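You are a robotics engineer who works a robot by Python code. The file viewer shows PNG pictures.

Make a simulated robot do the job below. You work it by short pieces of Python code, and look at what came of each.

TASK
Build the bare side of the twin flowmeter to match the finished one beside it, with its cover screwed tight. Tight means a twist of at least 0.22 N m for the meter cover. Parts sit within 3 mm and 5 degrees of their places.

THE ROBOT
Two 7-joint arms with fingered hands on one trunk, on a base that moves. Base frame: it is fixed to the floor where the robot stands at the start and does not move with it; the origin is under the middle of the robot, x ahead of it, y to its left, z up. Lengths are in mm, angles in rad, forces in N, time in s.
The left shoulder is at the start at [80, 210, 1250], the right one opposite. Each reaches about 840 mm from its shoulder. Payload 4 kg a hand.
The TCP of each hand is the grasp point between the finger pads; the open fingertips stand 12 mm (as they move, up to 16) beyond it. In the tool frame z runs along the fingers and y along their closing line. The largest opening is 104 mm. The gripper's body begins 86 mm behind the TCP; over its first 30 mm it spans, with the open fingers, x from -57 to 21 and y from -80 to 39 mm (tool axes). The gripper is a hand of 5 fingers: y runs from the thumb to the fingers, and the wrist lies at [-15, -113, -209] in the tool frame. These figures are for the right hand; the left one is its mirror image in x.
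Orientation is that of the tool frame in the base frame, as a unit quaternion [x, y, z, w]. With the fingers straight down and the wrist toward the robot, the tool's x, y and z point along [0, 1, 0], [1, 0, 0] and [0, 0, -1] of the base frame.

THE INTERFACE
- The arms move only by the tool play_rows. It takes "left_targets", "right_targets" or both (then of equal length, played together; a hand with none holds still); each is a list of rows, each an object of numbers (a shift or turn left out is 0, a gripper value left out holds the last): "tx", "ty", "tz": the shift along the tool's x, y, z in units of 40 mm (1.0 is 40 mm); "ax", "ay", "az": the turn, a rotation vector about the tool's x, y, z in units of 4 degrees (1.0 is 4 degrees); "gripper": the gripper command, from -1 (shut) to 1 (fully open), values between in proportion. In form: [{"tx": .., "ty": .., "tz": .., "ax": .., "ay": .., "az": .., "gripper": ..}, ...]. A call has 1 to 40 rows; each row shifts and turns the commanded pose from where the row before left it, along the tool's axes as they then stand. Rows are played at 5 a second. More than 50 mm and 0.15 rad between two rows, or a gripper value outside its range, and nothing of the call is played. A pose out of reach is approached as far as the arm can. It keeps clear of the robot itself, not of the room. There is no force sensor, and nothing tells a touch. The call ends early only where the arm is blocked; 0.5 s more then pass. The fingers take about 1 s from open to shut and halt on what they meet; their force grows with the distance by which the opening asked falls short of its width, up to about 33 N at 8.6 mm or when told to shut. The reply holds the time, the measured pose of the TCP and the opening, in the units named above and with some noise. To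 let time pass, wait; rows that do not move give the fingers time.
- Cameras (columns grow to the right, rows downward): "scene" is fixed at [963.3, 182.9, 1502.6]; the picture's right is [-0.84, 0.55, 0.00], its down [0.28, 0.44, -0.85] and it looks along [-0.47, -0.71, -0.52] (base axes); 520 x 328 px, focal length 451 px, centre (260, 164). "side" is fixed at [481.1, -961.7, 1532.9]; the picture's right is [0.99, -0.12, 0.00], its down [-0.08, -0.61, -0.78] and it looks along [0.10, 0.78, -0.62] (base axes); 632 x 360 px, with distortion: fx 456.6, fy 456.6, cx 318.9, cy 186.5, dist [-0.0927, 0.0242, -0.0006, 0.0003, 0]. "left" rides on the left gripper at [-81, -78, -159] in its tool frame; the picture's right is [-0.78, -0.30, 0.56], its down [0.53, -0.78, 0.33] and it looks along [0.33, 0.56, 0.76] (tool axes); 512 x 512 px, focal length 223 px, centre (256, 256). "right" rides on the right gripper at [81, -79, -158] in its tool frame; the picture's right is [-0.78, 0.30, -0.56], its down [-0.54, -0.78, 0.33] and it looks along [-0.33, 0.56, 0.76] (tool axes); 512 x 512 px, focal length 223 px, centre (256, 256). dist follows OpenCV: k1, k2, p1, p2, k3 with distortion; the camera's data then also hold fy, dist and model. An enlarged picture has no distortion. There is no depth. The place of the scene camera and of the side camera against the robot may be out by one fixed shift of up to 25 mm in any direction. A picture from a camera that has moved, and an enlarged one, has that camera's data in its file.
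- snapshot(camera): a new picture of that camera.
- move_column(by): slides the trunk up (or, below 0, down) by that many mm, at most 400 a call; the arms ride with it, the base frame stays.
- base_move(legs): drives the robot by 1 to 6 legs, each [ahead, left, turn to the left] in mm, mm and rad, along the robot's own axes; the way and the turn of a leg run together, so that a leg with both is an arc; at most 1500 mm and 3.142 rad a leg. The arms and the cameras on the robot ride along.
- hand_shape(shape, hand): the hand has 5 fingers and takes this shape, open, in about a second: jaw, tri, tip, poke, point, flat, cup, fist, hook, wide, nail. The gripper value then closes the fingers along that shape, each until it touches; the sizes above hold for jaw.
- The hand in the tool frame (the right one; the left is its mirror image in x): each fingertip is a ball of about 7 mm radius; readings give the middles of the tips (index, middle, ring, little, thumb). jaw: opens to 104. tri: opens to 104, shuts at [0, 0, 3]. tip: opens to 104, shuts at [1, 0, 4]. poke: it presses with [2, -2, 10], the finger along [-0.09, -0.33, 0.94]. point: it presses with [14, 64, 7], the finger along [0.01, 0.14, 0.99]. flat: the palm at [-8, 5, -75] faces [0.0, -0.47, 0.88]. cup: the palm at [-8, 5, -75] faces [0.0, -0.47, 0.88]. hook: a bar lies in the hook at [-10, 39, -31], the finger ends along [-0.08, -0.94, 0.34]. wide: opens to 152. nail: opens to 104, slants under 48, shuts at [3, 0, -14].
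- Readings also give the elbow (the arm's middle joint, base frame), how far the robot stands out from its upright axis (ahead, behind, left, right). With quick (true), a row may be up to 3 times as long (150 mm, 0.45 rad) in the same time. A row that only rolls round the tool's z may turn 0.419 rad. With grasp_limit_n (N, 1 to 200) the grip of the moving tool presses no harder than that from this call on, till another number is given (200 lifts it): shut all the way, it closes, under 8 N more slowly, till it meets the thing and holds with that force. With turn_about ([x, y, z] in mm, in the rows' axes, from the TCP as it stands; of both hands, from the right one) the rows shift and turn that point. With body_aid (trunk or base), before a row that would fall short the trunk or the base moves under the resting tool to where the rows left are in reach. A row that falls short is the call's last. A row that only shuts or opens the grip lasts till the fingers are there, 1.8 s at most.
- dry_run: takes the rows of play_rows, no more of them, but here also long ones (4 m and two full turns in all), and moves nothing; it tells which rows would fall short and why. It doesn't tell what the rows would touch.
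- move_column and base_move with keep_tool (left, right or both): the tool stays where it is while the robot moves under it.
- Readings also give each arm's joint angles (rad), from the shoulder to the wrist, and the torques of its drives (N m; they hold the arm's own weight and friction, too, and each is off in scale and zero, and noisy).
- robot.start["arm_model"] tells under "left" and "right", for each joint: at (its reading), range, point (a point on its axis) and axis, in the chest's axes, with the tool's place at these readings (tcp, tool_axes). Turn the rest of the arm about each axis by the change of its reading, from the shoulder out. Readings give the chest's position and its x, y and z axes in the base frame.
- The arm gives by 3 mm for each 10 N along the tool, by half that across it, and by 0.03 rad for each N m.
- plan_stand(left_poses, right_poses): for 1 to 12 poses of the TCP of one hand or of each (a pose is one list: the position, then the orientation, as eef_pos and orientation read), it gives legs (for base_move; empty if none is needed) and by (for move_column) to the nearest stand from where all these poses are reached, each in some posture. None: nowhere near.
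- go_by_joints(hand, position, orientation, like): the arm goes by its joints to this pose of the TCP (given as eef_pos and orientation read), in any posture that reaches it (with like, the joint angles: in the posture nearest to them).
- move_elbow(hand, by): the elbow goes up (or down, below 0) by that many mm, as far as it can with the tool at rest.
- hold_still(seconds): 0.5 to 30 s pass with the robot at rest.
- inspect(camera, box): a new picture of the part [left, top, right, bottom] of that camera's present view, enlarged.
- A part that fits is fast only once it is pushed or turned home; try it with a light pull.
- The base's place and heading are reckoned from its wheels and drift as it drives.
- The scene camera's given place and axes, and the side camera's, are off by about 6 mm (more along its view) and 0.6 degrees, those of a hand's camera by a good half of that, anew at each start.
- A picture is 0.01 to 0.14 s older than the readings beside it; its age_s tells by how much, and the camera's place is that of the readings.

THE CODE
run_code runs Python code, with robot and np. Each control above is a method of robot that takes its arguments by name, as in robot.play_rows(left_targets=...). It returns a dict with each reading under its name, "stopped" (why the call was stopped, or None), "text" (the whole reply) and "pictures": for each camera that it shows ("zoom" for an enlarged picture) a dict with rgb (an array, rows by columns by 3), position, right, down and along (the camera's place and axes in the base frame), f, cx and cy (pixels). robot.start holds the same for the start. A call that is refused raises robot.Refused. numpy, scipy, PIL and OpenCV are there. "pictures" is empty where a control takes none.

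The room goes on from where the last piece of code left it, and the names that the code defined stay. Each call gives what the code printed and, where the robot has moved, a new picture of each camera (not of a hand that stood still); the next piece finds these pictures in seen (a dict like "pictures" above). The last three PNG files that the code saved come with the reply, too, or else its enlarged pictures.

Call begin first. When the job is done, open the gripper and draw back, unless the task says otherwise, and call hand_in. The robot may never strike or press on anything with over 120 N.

Request:
begin()

```text
The code runs in /workdir/runs/start0.
t: 0.0
left_eef_pos: [483.0, -40.7, 1151.2]
left_orientation: [0.707, 0.707, 0.0, -0.001]
left_width: 103.5
left_shape: jaw
left_fingertips: [[-5.9, 57.7, 2.9], [11.3, 58.3, 3.7], [28.5, 59.6, 0.7], [42.5, 57.7, -18.5], [0.3, -58.8, 2.4]]
left_joint angles: [0.154, 1.852, -1.431, 1.607, 1.213, -1.621, 1.435]
left_joint torques: [-0.2, 12.07, 5.5, -1.21, -0.88, 0.02, 0.06]
left_elbow: [364.4, 274.1, 1331.6]
right_eef_pos: [328.2, -493.3, 1224.7]
right_orientation: [0.707, 0.707, 0.0, -0.001]
right_width: 103.6
right_shape: jaw
right_fingertips: [[6.4, 57.4, 3.0], [-11.2, 59.6, 3.1], [-28.0, 58.1, 0.1], [-43.3, 56.7, -19.0], [0.1, -59.0, 2.2]]
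right_joint angles: [1.555, 1.351, -0.478, 1.667, 1.412, -2.012, -0.101]
right_joint torques: [0.28, 12.44, 2.35, 0.58, 0.07, 0.91, 0.03]
right_elbow: [75.9, -497.2, 1164.1]
trunk travel left (down, up): [-625.0, 215.0]
robot x, y, heading: [1.2, 1.1, 0.005]
stands out: [559.0, 270.0, 327.0, 558.0]
chest position: [2.3, -3.2, 1249.5]
chest axes: [[1.0, 0.0, -0.0022], [0.0, 1.0, 0.0015], [0.0022, -0.0015, 1.0]]
at 0 s; pictures: scene, right, left, side
```

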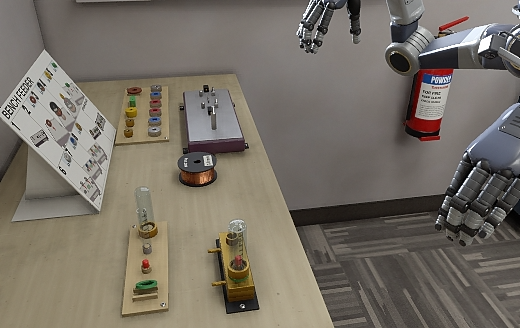

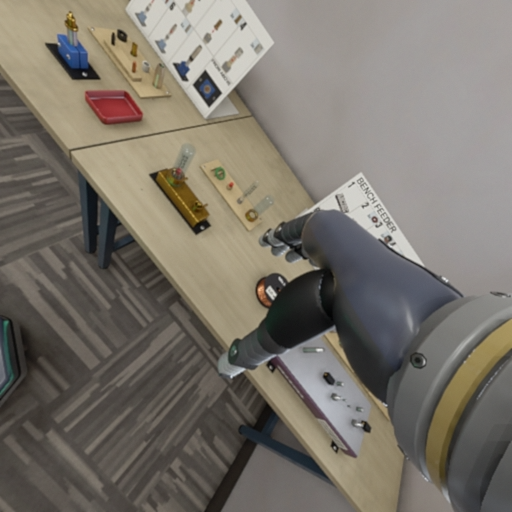

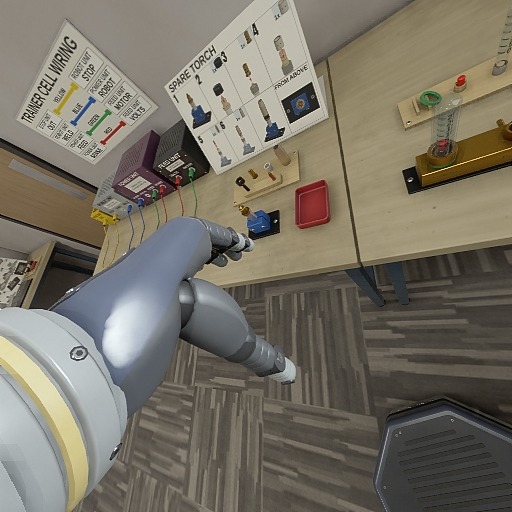

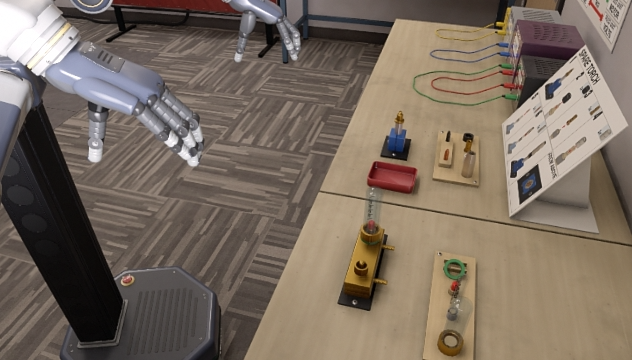

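```python
print(robot.start.keys())
import json
print(robot.start['arm_model'])
for k,v in robot.start['pictures'].items(): print(k,{a:b for a,b in v.items() if a!='rgb'})
from PIL import Image
def save(p,n):
    Image.fromarray(np.asarray(p['rgb']).astype(np.uint8)).save(n)
Z={}
def zoom(cam,box,n):
    r=robot.inspect(camera=cam,box=box); p=r['pictures']['zoom']; save(p,n+'.png'); Z[n]=p; print(n,p['rgb'].shape,{a:b for a,b in p.items() if a!='rgb'}); return p
zoom('scene',[105,180,275,325],'a')
zoom('side',[320,180,500,360],'b')
zoom('left',[385,40,512,200],'c')
```

```text
dict_keys(['stopped', 'text', 't', 'left_eef_pos', 'left_orientation', 'left_width', 'left_shape', 'left_fingertips', 'left_joint angles', 'left_joint torques', 'left_elbow', 'right_eef_pos', 'right_orientation', 'right_width', 'right_shape', 'right_fingertips', 'right_joint angles', 'right_joint torques', 'right_elbow', 'trunk travel left (down, up)', 'robot x, y, heading', 'stands out', 'chest position', 'chest axes', 'pictures', 'arm_model'])
{'left': {'at': [0.15307, 1.85145, -1.43169, 1.60727, 1.2137, -1.62211, 1.43431], 'range': [[-1.8675, 1.8675], [-1.15192, 2.16421], [-2.56563, 2.56563], [0.03491, 2.56563], [-2.86234, 2.86234], [-2.00713, 2.00713], [-3.00197, 3.00197]], 'point': [[77.2, 212.0, 70.0], [77.3, 211.9, 0.0], [162.7, 225.1, 25.0], [359.8, 275.6, 80.9], [348.2, 178.4, 87.2], [364.1, -23.3, 112.7], [406.4, -23.4, 56.9]], 'axis': [[-0.0022, 0.0015, 1.0], [0.1525, -0.9883, 0.0018], [-0.949, -0.1469, -0.2788], [0.2943, -0.0967, -0.9508], [-0.0781, 0.9891, -0.1248], [-0.7896, -0.1378, -0.598], [-0.6039, 0.001, 0.7971]], 'slides': [False, False, False, False, False, False, False], 'tcp': [478.2, -38.6, -96.3], 'tool_axes': [[-0.0008, 1.0, -0.0019], [1.0, 0.0008, 0.0026], [0.0026, -0.0019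, -1.0]]}, 'right': {'at': [1.55509, 1.35158, -0.47857, 1.66696, 1.41249, -2.01254, -0.1014], 'range': [[-1.8675, 1.8675], [-1.15192, 2.16421], [-2.56563, 2.56563], [0.03491, 2.56563], [-2.86234, 2.86234], [-2.00713, 2.00713], [-3.00197, 3.00197]], 'point': [[77.2, -208.0, 70.6], [77.3, -208.1, 0.6], [78.7, -296.0, -18.9], [72.8, -497.3, -81.6], [115.6, -486.2, 6.0], [209.0, -504.5, 186.4], [251.3, -504.6, 130.6]], 'axis': [[0.0022, -0.0015, -1.0], [-0.9999, -0.0157, -0.0021], [0.0158, -0.9763, -0.2159], [-0.8869, -0.1134, 0.4478], [0.458, -0.0898, 0.8844], [-0.0805, -0.995, -0.0593], [0.6045, -0.0014, -0.7966]], 'slides': [False, False, False, False, False, False, False], 'tcp': [323.2, -489.9, -22.5], 'tool_axes': [[-0.0002, 1.0, -0.0019], [1.0, 0.0002, 0.0034], [0.0034, -0.0019, -1.0]]}}
scene {'position': array([ 963.3,  182.9, 1502.6]), 'right': array([-0.8372,  0.547 ,  0.    ]), 'down': array([ 0.2847,  0.4357, -0.8539]), 'along': array([-0.4671, -0.7149, -0.5204]), 'f': 450.6, 'cx': 260.0, 'cy': 164.0, 'age_s': 0.116}
right {'position': array([ 250.5, -413.5, 1383.6]), 'right': array([ 0.2955, -0.7773,  0.5554]), 'down': array([-0.778 , -0.5333, -0.3323]), 'along': array([ 0.5545, -0.3339, -0.7622]), 'f': 223.3, 'cx': 256.0, 'cy': 256.0, 'age_s': 0.02}
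left {'position': array([ 404.1, -123.7, 1309.4]), 'right': array([-0.2958, -0.7756, -0.5576]), 'down': array([-0.7771,  0.5348, -0.3317]), 'along': array([ 0.5555,  0.3352, -0.7609]), 'f': 223.3, 'cx': 256.0, 'cy': 256.0, 'age_s': 0.026}
side {'position': array([ 481.1, -961.7, 1532.9]), 'right': array([ 0.9925, -0.1222,  0.    ]), 'down': array([-0.0757, -0.615 , -0.7849]), 'along': array([ 0.0959,  0.779 , -0.6197]), 'f': 456.6, 'cx': 318.9, 'cy': 186.5, 'fy': 456.6, 'dist': array([-0.0927,  0.0242, -0.0006,  0.0003,  0.    ]), 'model': 'radial', 'age_s': 0.094}
a (328, 520, 3) {'position': array([ 963.3,  182.9, 1502.6]), 'right': array([-0.8372,  0.547 ,  0.    ]), 'down': array([ 0.2847,  0.4357, -0.8539]), 'along': array([-0.4671, -0.7149, -0.5204]), 'f': 1019.3, 'cx': 418.3, 'cy': -36.2, 'age_s': 0.116}
b (357, 632, 3) {'position': array([ 481.1, -961.7, 1532.9]), 'right': array([ 0.9925, -0.1222,  0.    ]), 'down': array([-0.0757, -0.615 , -0.7849]), 'along': array([ 0.0959,  0.779 , -0.6197]), 'f': 882.1, 'cx': 135.1, 'cy': 12.5, 'age_s': 0.094}
c (512, 512, 3) {'position': array([ 404.1, -123.7, 1309.4]), 'right': array([-0.2958, -0.7756, -0.5576]), 'down': array([-0.7771,  0.5348, -0.3317]), 'along': array([ 0.5555,  0.3352, -0.7609]), 'f': 714.5, 'cx': -307.2, 'cy': 691.2, 'age_s': 0.026}
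at 0 s; pictures: a.png, b.png, c.png
```

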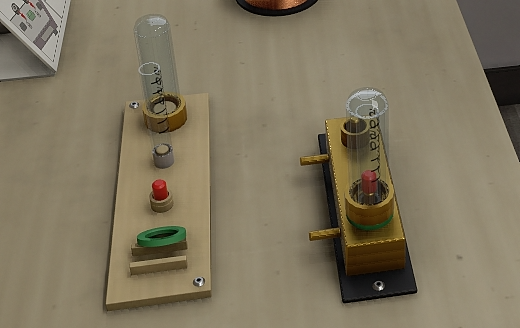

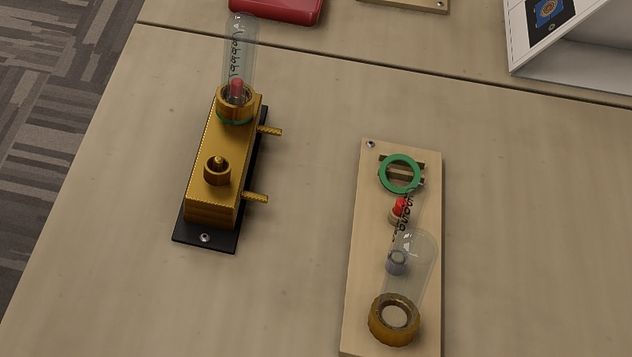

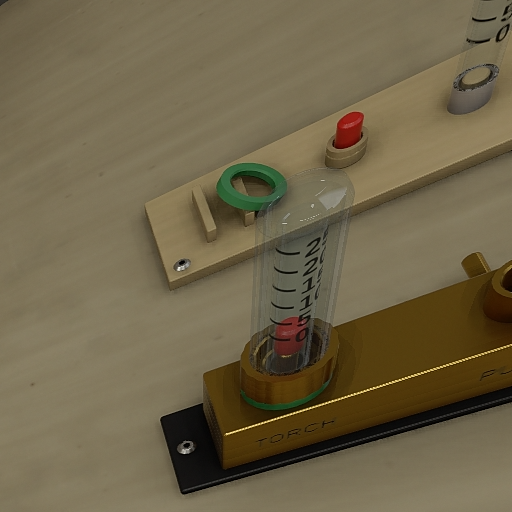

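```python
zoom('scene',[118,255,174,318],'a')
zoom('side',[420,245,500,305],'b')
zoom('side',[330,225,410,315],'c')
```

```text
a (328, 520, 3) {'position': array([ 963.3,  182.9, 1502.6]), 'right': array([-0.8372,  0.547 ,  0.    ]), 'down': array([ 0.2847,  0.4357, -0.8539]), 'along': array([-0.4671, -0.7149, -0.5204]), 'f': 2345.9, 'cx': 853.5, 'cy': -473.8, 'age_s': 0.116}
b (357, 632, 3) {'position': array([ 481.1, -961.7, 1532.9]), 'right': array([ 0.9925, -0.1222,  0.    ]), 'down': array([-0.0757, -0.615 , -0.7849]), 'along': array([ 0.0959,  0.779 , -0.6197]), 'f': 2626.2, 'cx': -508.3, 'cy': -338.8, 'age_s': 0.094}
c (357, 632, 3) {'position': array([ 481.1, -961.7, 1532.9]), 'right': array([ 0.9925, -0.1222,  0.    ]), 'down': array([-0.0757, -0.615 , -0.7849]), 'along': array([ 0.0959,  0.779 , -0.6197]), 'f': 1784.6, 'cx': 114.2, 'cy': -150.5, 'age_s': 0.094}
at 0 s; pictures: a.png, b.png, c.png
```

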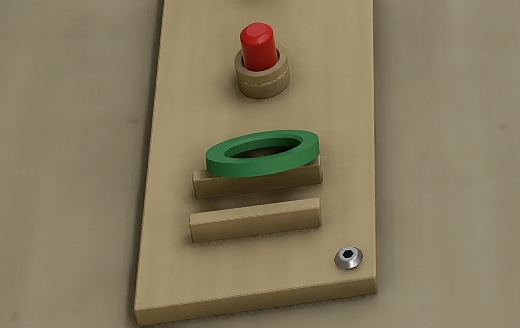

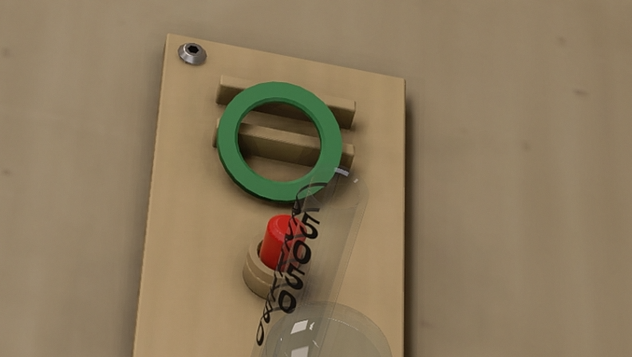

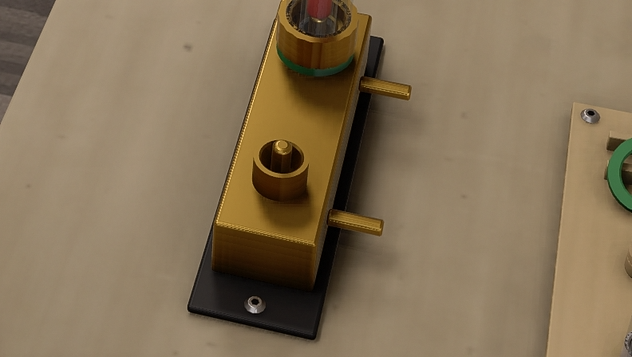

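```python
zoom('scene',[200,210,270,300],'d')
zoom('scene',[115,180,175,260],'e')
zoom('right',[140,135,280,245],'f')
```

```text
d (328, 520, 3) {'position': array([ 963.3,  182.9, 1502.6]), 'right': array([-0.8372,  0.547 ,  0.    ]), 'down': array([ 0.2847,  0.4357, -0.8539]), 'along': array([-0.4671, -0.7149, -0.5204]), 'f': 1642.1, 'cx': 351.1, 'cy': -167.6, 'age_s': 0.116}
e (328, 520, 3) {'position': array([ 963.3,  182.9, 1502.6]), 'right': array([-0.8372,  0.547 ,  0.    ]), 'down': array([ 0.2847,  0.4357, -0.8539]), 'along': array([-0.4671, -0.7149, -0.5204]), 'f': 1847.4, 'cx': 731.5, 'cy': -65.6, 'age_s': 0.116}
f (512, 512, 3) {'position': array([ 250.5, -413.5, 1383.6]), 'right': array([ 0.2955, -0.7773,  0.5554]), 'down': array([-0.778 , -0.5333, -0.3323]), 'along': array([ 0.5545, -0.3339, -0.7622]), 'f': 816.6, 'cx': 424.2, 'cy': 497.4, 'age_s': 0.02}
at 0 s; pictures: d.png, e.png, f.png
```

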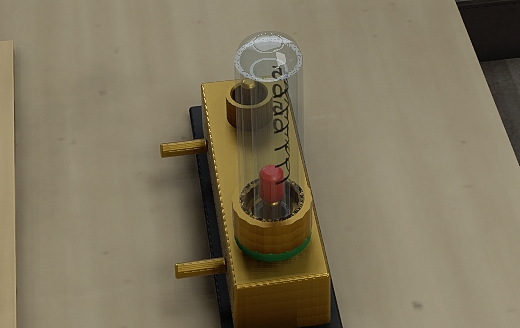

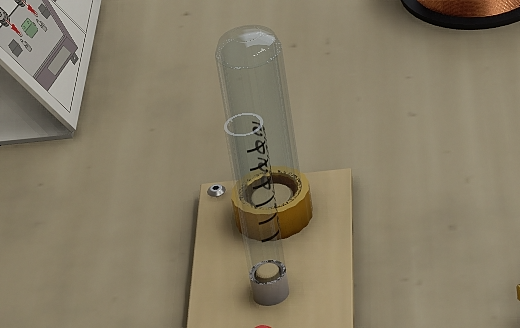

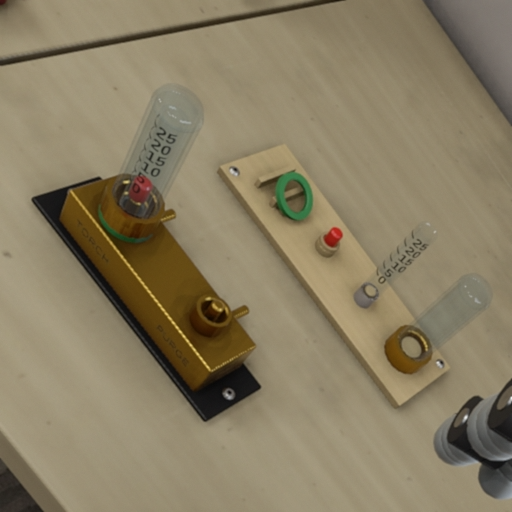

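```python
from scipy.spatial.transform import Rotation as Rot
import cv2
def ray(p,u,v):
    if 'dist' in p:
        K=np.array([[p['f'],0,p['cx']],[0,p['fy'],p['cy']],[0,0,1]])
        x,y=cv2.undistortPoints(np.array([[[u,v]]],float),K,np.array(p['dist']))[0,0]
    else:
        x=(u-p['cx'])/p['f']; y=(v-p['cy'])/p['f']
    d=np.array(p['right'])*x+np.array(p['down'])*y+np.array(p['along'])
    return np.array(p['position'],float), d/np.linalg.norm(d)
def tri(obs):
    A=np.zeros((3,3));b=np.zeros(3); rs=[]
    for p,u,v in obs:
        o,d=ray(p,u,v); M=np.eye(3)-np.outer(d,d); A+=M; b+=M@o; rs.append((o,M))
    X=np.linalg.solve(A,b)
    return X.round(1),[round(float(np.linalg.norm(M@(X-o))),1) for o,M in rs]
def onz(p,u,v,z):
    o,d=ray(p,u,v); return o+d*(z-o[2])/d[2]
def proj(p,X):
    d=np.asarray(X,float)-p['position']; z=d@p['along']
    return np.stack([p['cx']+p['f']*(d@p['right'])/z, p['cy']+p['f']*(d@p['down'])/z],-1)
print('screw board',tri([(Z['a'],348,256),(Z['b'],192,50),(Z['f'],234,170)]))
print('float top',tri([(Z['a'],256,32),(Z['b'],283,223),(Z['f'],336,232)]))
print('ring',tri([(Z['a'],262,146),(Z['b'],280,140),(Z['f'],295,195)]))
print('pin top',tri([(Z['c'],282,146),(Z['d'],247,84),(Z['f'],216,304)]))
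print('screw2',tri([(Z['e'],216,188),(Z['f'],440,363)]))
print('tube top',tri([(Z['e'],243,124),(Z['f'],428,230)]))
print('cover top',tri([(Z['e'],247,35),(Z['f'],477,285)]))
print('done top',tri([(Z['d'],268,48),(Z['f'],180,97)]))
```

```text
screw board (array([ 798.5, -373.5,  868.7]), [7.2, 3.6, 4.7])
float top (array([ 791.4, -468.3,  892.2]), [7.9, 3.8, 5.3])
ring (array([ 808. , -425.1,  880.6]), [7.3, 3.0, 5.1])
pin top (array([ 627.6, -421.4,  920.7]), [3.3, 7.2, 4.6])
screw2 (array([ 768. , -612.9,  866.9]), [6.6, 6.6])
tube top (array([ 772.7, -521.5,  970.3]), [5.9, 5.9])
cover top (array([ 748.7, -574.4,  980.2]), [7.2, 7.2])
done top (array([ 663.5, -339.5, 1015.2]), [4.8, 4.8])
at 0 s; pictures: none, as the robot has not moved
```

```python
P=robot.start['pictures']
for cam,pts in [('side',[(243,360),(320,192),(396,20),(632,250),(508,218),(598,232)]),('left',[(512,243),(358,264),(250,280)]),('right',[(70,152),(0,68),(330,490),(252,115)]),('scene',[(332,326),(236,74),(12,221),(100,212)])]:
    for u,v in pts: print(cam,(u,v),onz(P[cam],u,v,855).round())
print('base', [onz(P['side'],u,v,200).round() for u,v in [(215,300),(178,268),(218,355),(125,272)]])
print('base', [onz(P['left'],u,v,200).round() for u,v in [(385,415),(440,397),(512,425),(376,490)]])
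q=[0.707,0.707,0,0]
print(robot.plan_stand(right_poses=[[800,-425,880]+q,[750,-575,950]+q,[630,-421,1100]+q,[630,-421,920]+q]))
```

```text
side (243, 360) [ 407. -549.  855.]
side (320, 192) [ 586. -131.  855.]
side (396, 20) [1086. 1066.  855.]
side (632, 250) [1216. -406.  855.]
side (508, 218) [ 992. -274.  855.]
side (598, 232) [1173. -344.  855.]
left (512, 243) [ 490. -316.  855.]
left (358, 264) [ 578. -124.  855.]
left (250, 280) [683. 117. 855.]
right (70, 152) [ 582. -136.  855.]
right (0, 68) [662.  62. 855.]
right (330, 490) [  158. -1070.   855.]
right (252, 115) [1229. -398.  855.]
scene (332, 326) [ 573. -186.  855.]
scene (236, 74) [   76. -1355.   855.]
scene (12, 221) [ 994. -807.  855.]
scene (100, 212) [ 816. -731.  855.]
base [array([234., 103., 200.]), array([ 82., 274., 200.]), array([ 254., -123.,  200.]), array([-123.,  275.,  200.])]
base [array([262., 102., 200.]), array([265., -97., 200.]), array([ 154., -224.,  200.]), array([ 75., 254., 200.])]
{'stopped': None, 'text': 'legs: [[225.0, -75.0, 0.0]]\nby: 0.0', 'legs': [[225.0, -75.0, 0.0]], 'by': 0.0, 'pictures': {}}
at 0 s; pictures: scene, side
```

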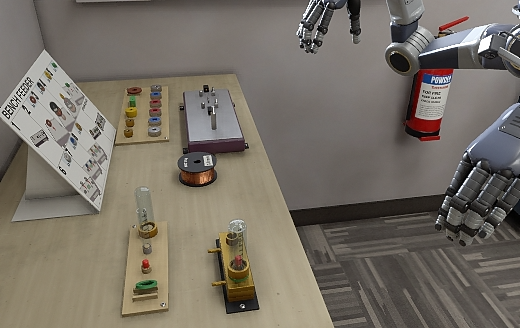

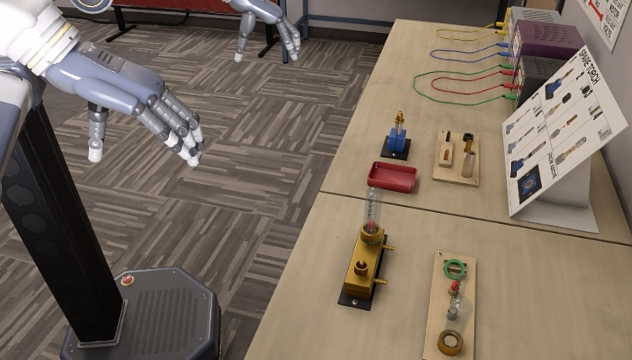

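```python
S={}
def upd(r):
    for k,v in r.items():
        if k not in('pictures','text'): S[k]=v
    if r.get('stopped'): print('STOPPED',r['stopped'])
    return r
r=upd(robot.base_move(legs=[[0,0,-0.41],[250,-80,0]]))
print(r['text'])
```

```text
t: 3.7
left_eef_pos: [628.0, -410.9, 1149.9]
left_orientation: [0.836, 0.549, -0.001, -0.002]
left_width: 103.5
left_shape: jaw
left_fingertips: [[-5.9, 57.7, 2.9], [11.3, 58.3, 3.7], [28.5, 59.6, 0.7], [42.5, 57.7, -18.5], [0.3, -58.8, 2.4]]
left_joint angles: [0.152, 1.85, -1.433, 1.604, 1.213, -1.621, 1.431]
left_joint torques: [0.15, 12.57, 6.01, -0.92, -0.75, -0.03, 0.08]
left_elbow: [641.4, -72.6, 1329.7]
right_eef_pos: [306.0, -762.3, 1222.8]
right_orientation: [0.836, 0.549, 0.001, -0.002]
right_width: 103.6
right_shape: jaw
right_fingertips: [[6.4, 57.4, 3.0], [-11.2, 59.6, 3.1], [-28.0, 58.1, 0.1], [-43.3, 56.7, -19.0], [0.1, -59.0, 2.2]]
right_joint angles: [1.553, 1.353, -0.48, 1.665, 1.412, -2.012, -0.101]
right_joint torques: [0.94, 12.23, 3.0, 0.79, 0.19, 0.77, 0.08]
right_elbow: [70.4, -665.7, 1166.1]
trunk travel left (down, up): [-625.0, 215.0]
robot x, y, heading: [199.8, -178.6, -0.415]
stands out: [561.0, 270.0, 326.0, 559.0]
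chest position: [203.7, -182.1, 1250.9]
chest axes: [[0.9165, -0.4, -0.0033], [0.4, 0.9165, 0.0019], [0.0023, -0.003, 1.0]]
at 4 s; pictures: scene, right, left, side
```

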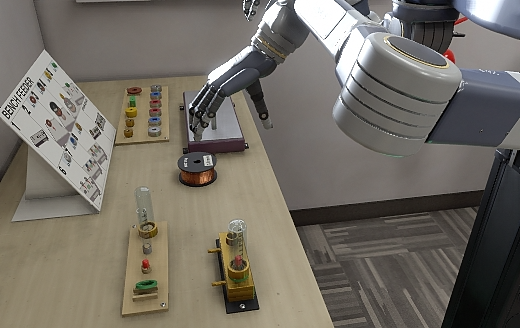

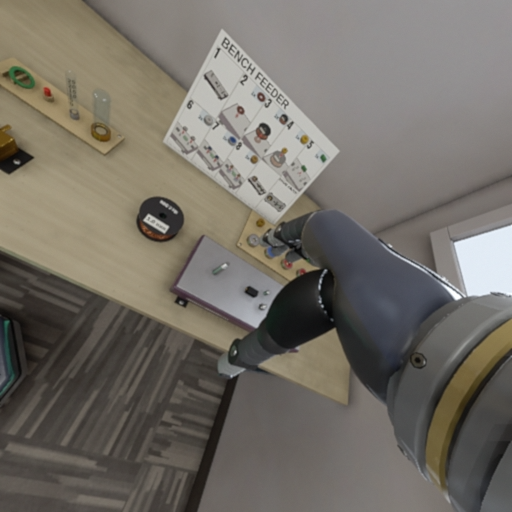

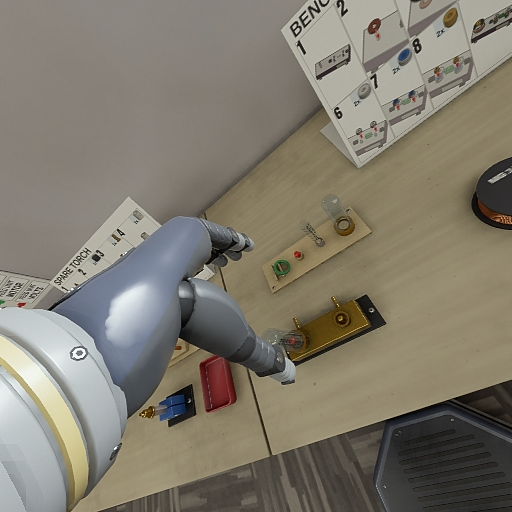

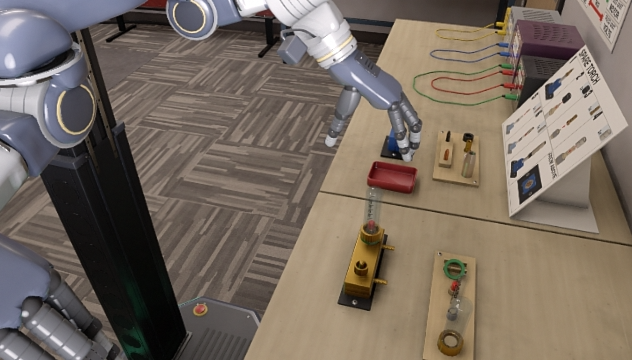

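```python
H=-0.415; O=np.array([200.,-179,0])
RW=Rot.from_euler('z',H).as_matrix()
def W(a,l,z): return O+RW@np.array([a,l,z],float)
def toW(p): return (np.asarray(p,float)-O)@RW
RD=np.array([[0,1,0],[1,0,0],[0,0,-1.]]).T
def Rz(d): return Rot.from_euler('z',d,degrees=True).as_matrix()
def Ry(d): return Rot.from_euler('y',d,degrees=True).as_matrix()
def Rx(d): return Rot.from_euler('x',d,degrees=True).as_matrix()
def ori(yaw=0,pitch=0,roll=0):
    # in work frame; pitch>0 points the fingers forward
    return Rz(yaw)@Ry(-pitch)@Rx(roll)@RD
def pose(h):
    return toW(S[h+'_eef_pos']), RW.T@Rot.from_quat(S[h+'_orientation']).as_matrix()
def mkrows(p0,R0,p1,R1,step=30,astep=6,n=None,g=None):
    rv=Rot.from_matrix(R0.T@R1).as_rotvec()
    if n is None: n=int(max(1,np.ceil(np.linalg.norm(p1-p0)/step),np.ceil(np.degrees(np.linalg.norm(rv))/astep)))
    rows=[];R=R0
    for i in range(n):
        t=R.T@(p1-p0)/n/40; a=np.degrees(rv)/n/4
        row=dict(tx=t[0],ty=t[1],tz=t[2],ax=a[0],ay=a[1],az=a[2])
        row={k:float(v) for k,v in row.items()}
        if g is not None: row['gripper']=float(g)
        rows.append(row); R=R@Rot.from_rotvec(rv/n).as_matrix()
    return rows
def play(h,rows,**kw):
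    for i in range(0,len(rows),40):
        r=upd(robot.play_rows(**{h+'_targets':rows[i:i+40]},**kw))
        if r['stopped']: print(r['text']); break
    return r
def show(h):
    p,R=pose(h); e=Rot.from_matrix(R@RD.T).as_euler('ZYX',degrees=True)
    print(h,'W',p.round(1),'ypr',np.round([e[0],-e[1],e[2]],2),'w',S[h+'_width'],'q',S[h+'_joint angles'],'elb',toW(S[h+'_elbow']).round())
def go(h,p=None,R=None,step=30,astep=6,g=None,quiet=False,**kw):
    p0,R0=pose(h)
    p=p0 if p is None else np.array(p,float); R=R0 if R is None else R
    r=play(h,mkrows(p0,R0,p,R,step,astep,g=g),**kw)
    if not quiet: show(h)
    return r
def dry(h,p,R):
    p0,R0=pose(h)
    r=robot.dry_run(**{h+'_targets':mkrows(p0,R0,np.array(p,float),R,50,8)[:40]}); print(r['text'])
def camW(p):
    q=dict(p); q['position']=toW(p['position'])
    for k in('right','down','along'): q[k]=np.asarray(p[k])@RW
    return q
def zoom(cam,box,n):
    r=robot.inspect(camera=cam,box=[int(round(b)) for b in box]); p=camW(r['pictures']['zoom']); save(p,n+'.png'); Z[n]=p; return p
def snap(cam):
    r=robot.snapshot(camera=cam); return camW(r['pictures'][cam])
show('left');show('right')
zoom('left',[255,225,340,310],'a1');zoom('left',[295,180,380,265],'a2');zoom('left',[265,270,390,395],'a3')
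```

```text
left W [ 485.2  -39.7 1149.9] ypr [ 0.36 -0.25  0.03] w 103.5 q [0.152, 1.85, -1.433, 1.604, 1.213, -1.621, 1.431] elb [ 361.  275. 1330.]
right W [ 332.2 -491.  1222.8] ypr [ 0.36 -0.13  0.22] w 103.6 q [1.553, 1.353, -0.48, 1.665, 1.412, -2.012, -0.101] elb [  78. -498. 1166.]
at 4 s; pictures: a1.png, a2.png, a3.png
```

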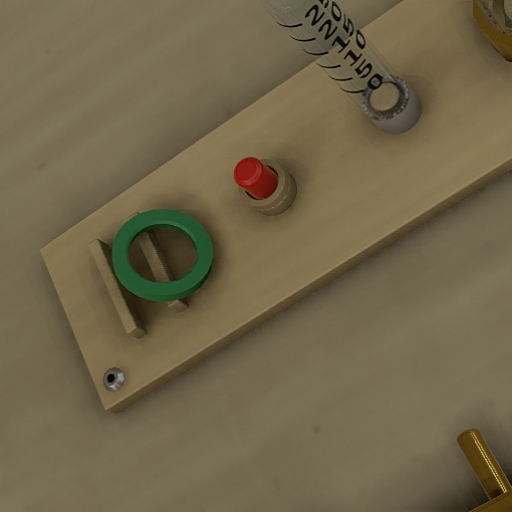

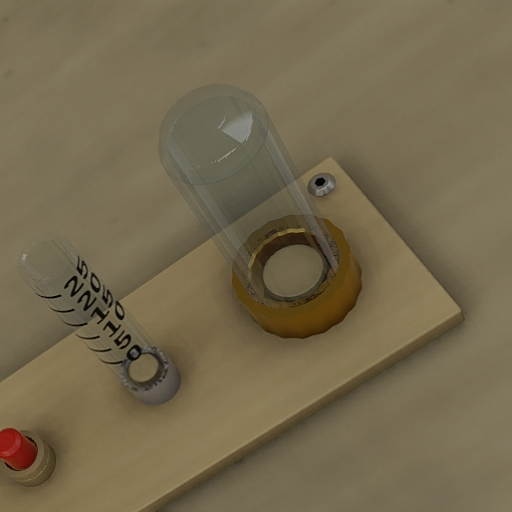

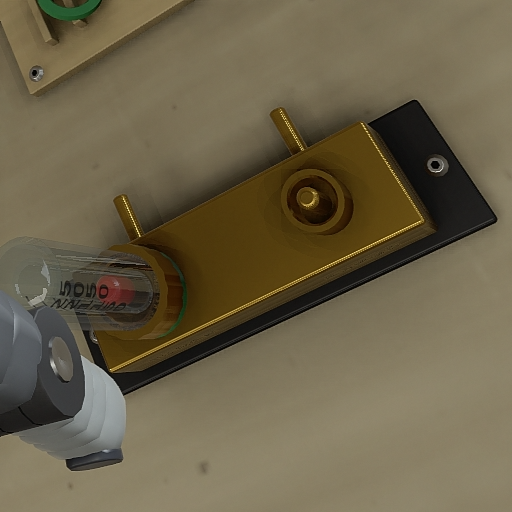

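```python
def look(cam,X,mm,n,full=None):
    p=full if full is not None else snap(cam)
    uv=proj(p,X); d=(np.asarray(X,float)-p['position'])@p['along']
    s=max(mm*p['f']/d/2, 20)
    hh,ww=p['rgb'].shape[:2]
    u=np.clip(uv[0],s,ww-s); v=np.clip(uv[1],s,hh-s)
    return zoom(cam,[u-s,v-s,u+s,v+s],n)
print(tri([(Z['a1'],113,378),(camW(Z['a']),348,256),(camW(Z['b']),192,50),(camW(Z['f']),234,170)]))
go('left',[620,110,1060],ori(0))
f=snap('left'); Z['L1']=f
look('left',[655,20,880],90,'b1',f); look('left',[489,-49,910],90,'b2',f); look('left',[488,40,950],140,'b3',f)
```

```text
(array([625. ,  62.7, 867.8]), [3.9, 8.4, 3.4, 3.4])
left W [ 620.3  110.5 1062.9] ypr [-0.3   0.16  0.03] w 103.6 q [0.504, 1.597, -1.552, 1.405, 1.063, -1.203, 0.986] elb [ 331.  375. 1266.]
at 6 s; pictures: scene, left, side, b1.png, b2.png, b3.png
```

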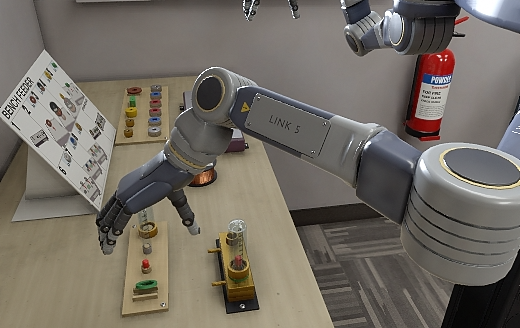

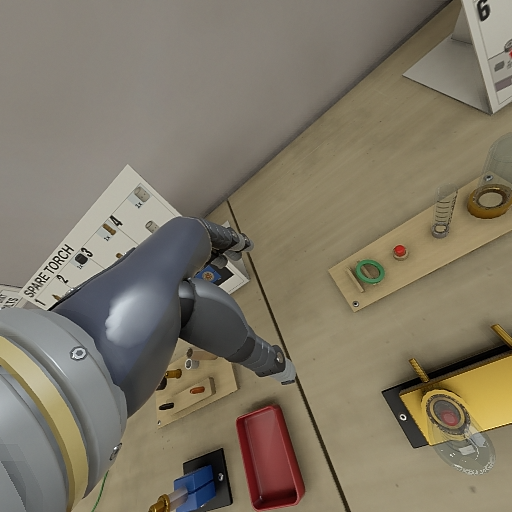

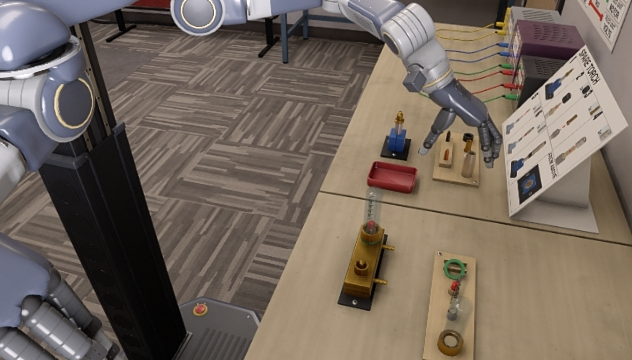

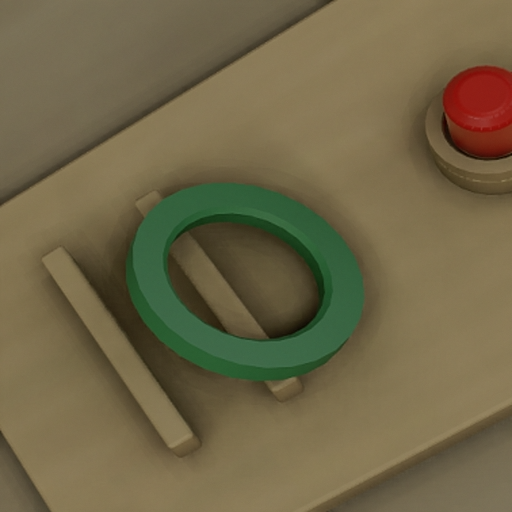

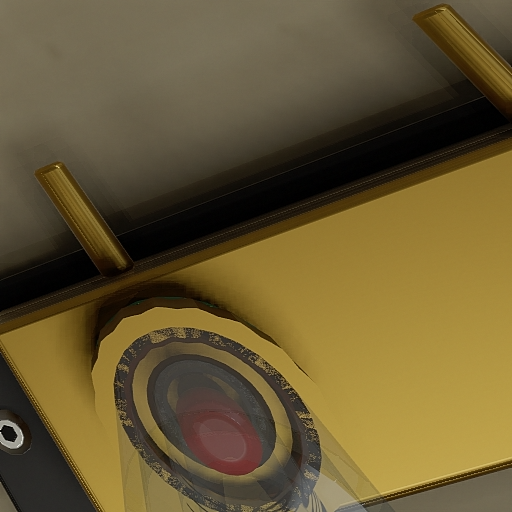

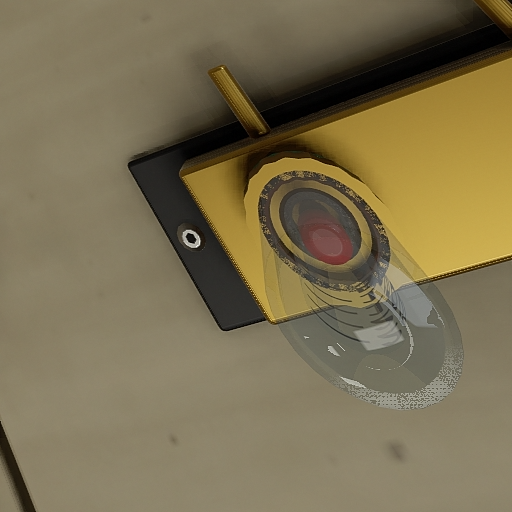

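```python
dry('left',[470,170,1060],ori(-20,50))
go('left',[470,170,1060],ori(-20,50))
f=snap('left'); Z['L2']=f; print(f['position'])
look('left',[655,20,880],120,'c1',f); look('left',[489,-49,910],90,'c2',f); look('left',[488,40,955],150,'c3',f)
```

```text
every row is in reach
left fingertips at the last pose, as now bent (base frame): [[721.0, -244.0, 1102.0], [734.0, -232.0, 1102.0], [744.0, -218.0, 1105.0], [742.0, -196.0, 1115.0], [670.0, -187.0, 1013.0]]
left W [ 469.7  169.  1059. ] ypr [-20.14  49.76   0.33] w 103.6 q [1.721, 0.955, -2.082, 2.224, -0.497, -0.318, 1.29] elb [  20.  455. 1087.]
[ 280.06331798  150.82094657 1102.3       ]
at 9 s; pictures: scene, left, side, c1.png, c2.png, c3.png
```

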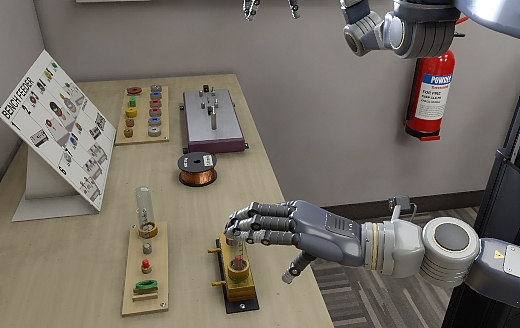

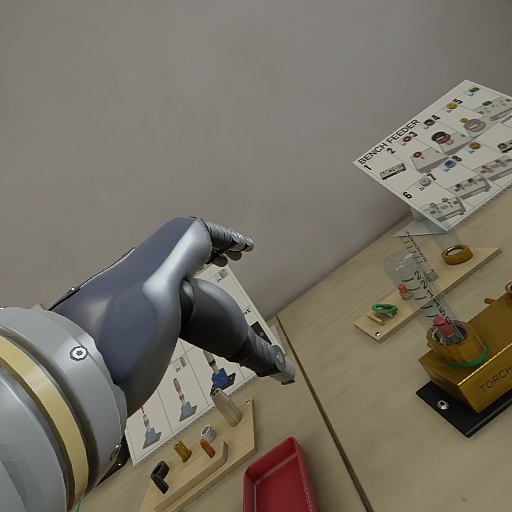

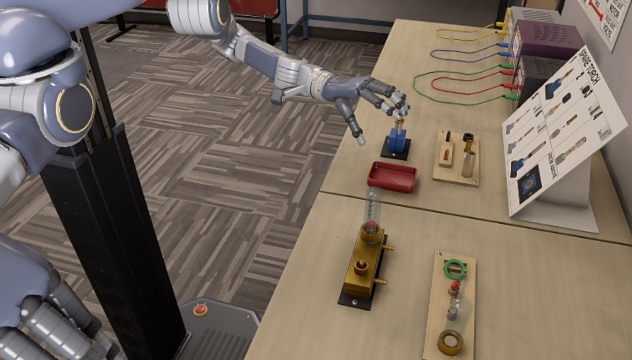

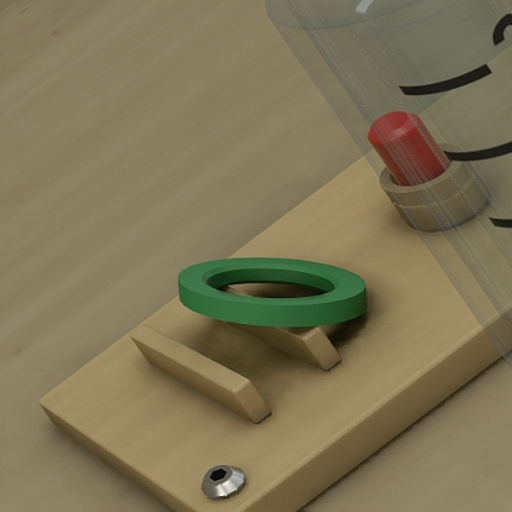

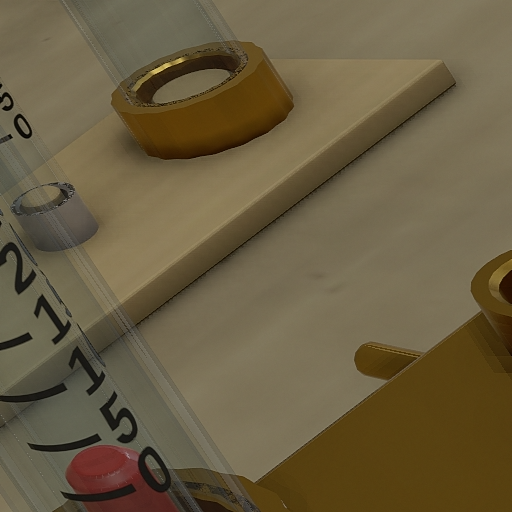

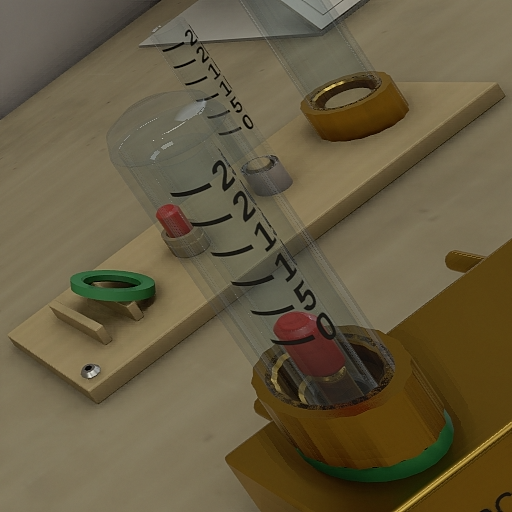

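```python
def upright(p,X,mm,N=640,up=None):
    o=np.asarray(p['position'],float); al=np.asarray(X,float)-o; d=np.linalg.norm(al); al/=d
    up=np.array([0,0,1.]) if up is None else np.array(up,float)
    rt=np.cross(al,up); rt/=np.linalg.norm(rt); dn=np.cross(al,rt)
    f=N*d/mm
    q=dict(position=o,right=rt,down=dn,along=al,f=f,cx=N/2,cy=N/2)
    Kq=np.array([[f,0,N/2-.5],[0,f,N/2-.5],[0,0,1]]); Kp=np.array([[p['f'],0,p['cx']-.5],[0,p['f'],p['cy']-.5],[0,0,1]])
    Hm=Kp@np.array([p['right'],p['down'],p['along']])@np.array([rt,dn,al]).T@np.linalg.inv(Kq)
    q['rgb']=cv2.warpPerspective(np.asarray(p['rgb']).astype(np.uint8),Hm,(N,N),flags=cv2.INTER_CUBIC|cv2.WARP_INVERSE_MAP)
    return q
L=[snap('left') for i in range(6)]
print(np.std([l['position'] for l in L],0), np.degrees(np.std([l['along'] for l in L],0)))
print([l['position'].round(2) for l in L])
r=robot.snapshot(camera='left'); print(r['text'])
save(upright(Z['c3'],[488,40,955],150),'u.png')
```

```text
[0.00000000e+00 2.84217094e-14 0.00000000e+00] [0.00000000e+00 2.48480834e-17 0.00000000e+00]
[array([ 280.06,  150.82, 1102.3 ]), array([ 280.06,  150.82, 1102.3 ]), array([ 280.06,  150.82, 1102.3 ]), array([ 280.06,  150.82, 1102.3 ]), array([ 280.06,  150.82, 1102.3 ]), array([ 280.06,  150.82, 1102.3 ])]
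taken
at 9 s; pictures: u.png
```

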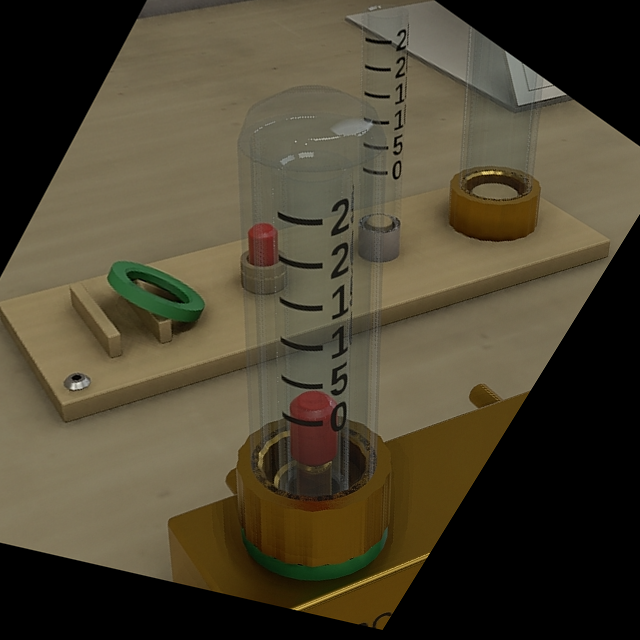

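```python
PP=[];EE=[];CC=[]
for i in range(6):
    upd(robot.hold_still(seconds=0.5)); p,R=pose('left'); PP.append(p); EE.append(Rot.from_matrix(R@RD.T).as_euler('ZYX',degrees=True))
    c=snap('left'); CC.append(np.r_[c['position'],np.degrees(c['along'])]); print(((c['position']-p)@R).round(2))
print(np.std(PP,0),np.std(EE,0),np.std(CC,0))
print(tri([(Z['a1'],113,378),(Z['c1'],220,476)]))
print(tri([(Z['b3'],191,238),(Z['L2'],443,404.5)]))
print(onz(Z['a2'],320,182,868),onz(Z['a3'],436,164,863))
```

```text
[ -80.26  -78.8  -161.9 ]
[ -81.62  -79.24 -160.56]
[ -81.62  -79.31 -160.49]
[ -81.69  -79.36 -160.55]
[ -81.69  -79.36 -160.55]
[ -81.69  -79.36 -160.55]
[0.12296904 0.61881675 0.4472136 ] [3.55271368e-15 0.00000000e+00 1.38777878e-17] [0.05417442 0.04227712 0.04714045 0.00062874 0.00672304 0.00213529]
(array([624.5,  63.9, 861.7]), [0.8, 0.8])
(array([487.3,  87.3, 857.9]), [0.7, 0.7])
[ 686.27259189 -164.73909398  868.        ] [488.36101806 -95.40202794 863.        ]
at 12 s; pictures: scene, side
```

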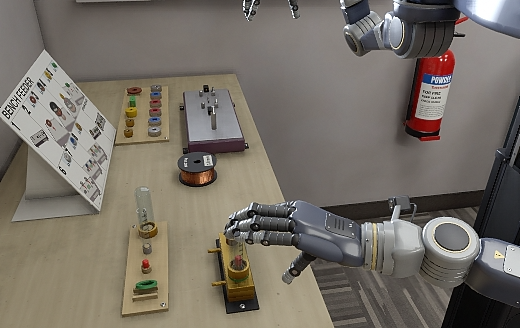

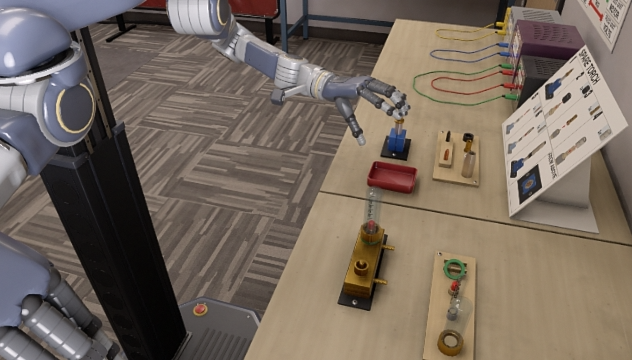

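```python
from scipy import ndimage as ndi
FP={'s1':np.array([624.5,63.9,861.7]),'s2':np.array([688.,-166,861.7]),'s3':np.array([487.3,87.3,857.9]),'s4':np.array([489.,-96,857.9])}
MOUNT={'left':[],'right':[]}
def Rc(c): return np.array([c['right'],c['down'],c['along']]).T
def rec(h):
    c=snap(h); p,R=pose(h); MOUNT[h].append(((c['position']-p)@R, R.T@Rc(c))); return c
VIEWS=[]
def collect(cam,tag,mm=36):
    f=rec(cam) if cam in MOUNT else snap(cam); Z[tag]=f
    hh,ww=f['rgb'].shape[:2]
    for k,X in FP.items():
        uv=proj(f,X)
        if 8<uv[0]<ww-8 and 8<uv[1]<hh-8 and (X-f['position'])@f['along']>0:
            d=(X-f['position'])@f['along']; s=43
            u=np.clip(uv[0],s,ww-s); v=np.clip(uv[1],s,hh-s)
            p=camW(robot.inspect(camera=cam,box=[int(u-s),int(v-s),int(u+s),int(v+s)])['pictures']['zoom'])
            VIEWS.append(dict(cam=cam,tag=tag,k=k,p=p))
def sheet(vs,name,hw=50,cols=8,key=None):
    T=[]
    for i,v in enumerate(vs):
        uv=proj(v['p'],FP[v['k']]) if 'uv' not in v or v['uv'] is None else v['uv']
        im=cv2.getRectSubPix(np.asarray(v['p']['rgb']).astype(np.uint8),(2*hw,2*hw),(float(uv[0]-.5),float(uv[1]-.5))).copy()
        if v.get('uv') is not None: cv2.circle(im,(hw,hw),1,(255,0,0),-1)
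        cv2.putText(im,f"{i} {v['tag']} {v['k']}",(2,10),0,0.35,(255,255,0)); T.append(im)
    while len(T)%cols: T.append(np.zeros_like(T[0]))
    Image.fromarray(np.vstack([np.hstack(T[i:i+cols]) for i in range(0,len(T),cols)])).save(name)
poses=[([470,170,1080],ori(-50,30)),([560,120,1080],ori(-70,10)),([520,60,1100],ori(-30,0)),([480,20,1100],ori(0,0)),([430,-20,1100],ori(15,10)),([560,-40,1100],ori(0,-15)),([420,60,1100],ori(-35,30))]
for i,(p,R) in enumerate(poses):
    go('left',p,R); upd(robot.hold_still(seconds=0.5)); collect('left','l%d'%i)
sheet(VIEWS,'sheet.png')
```

```text
left W [ 468.3  169.8 1078.4] ypr [-5.029e+01  2.995e+01  2.000e-02] w 103.6 q [1.347, 1.773, -1.906, 1.96, -0.044, 0.291, 1.56] elb [ 127.  499. 1317.]
left W [ 562.7  118.1 1080.8] ypr [-70.    10.23  -0.24] w 103.6 q [0.771, 1.777, -1.766, 1.337, -0.653, 0.862, 2.149] elb [ 279.  429. 1315.]
left W [ 519.1   62.9 1098.7] ypr [-3.095e+01  4.700e-01 -3.000e-02] w 103.6 q [-0.136, 0.871, -0.098, 1.731, -2.852, 1.948, 3.019] elb [ 293.  187. 1041.]
left W [ 521.    62.1 1098.3] ypr [-31.2    0.51   0.08] w 103.6 q [-0.136, 0.874, -0.099, 1.728, -2.85, 1.946, 3.018] elb [ 293.  186. 1044.]
left W [ 519.1   64.9 1098. ] ypr [-31.31   0.51   0.08] w 103.6 q [-0.134, 0.871, -0.099, 1.731, -2.85, 1.946, 3.014] elb [ 294.  183. 1042.]
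left W [ 520.    62.7 1098.8] ypr [-31.2    0.51   0.08] w 103.6 q [-0.136, 0.873, -0.101, 1.73, -2.85, 1.944, 3.016] elb [ 293.  182. 1043.]
left W [ 417.1   61.3 1099.3] ypr [-34.63  29.75  -0.47] w 103.6 q [-0.11, 0.243, -0.007, 2.393, -2.686, 1.522, 2.915] elb [131. 209. 953.]
at 25 s; pictures: scene, left, side, sheet.png
```

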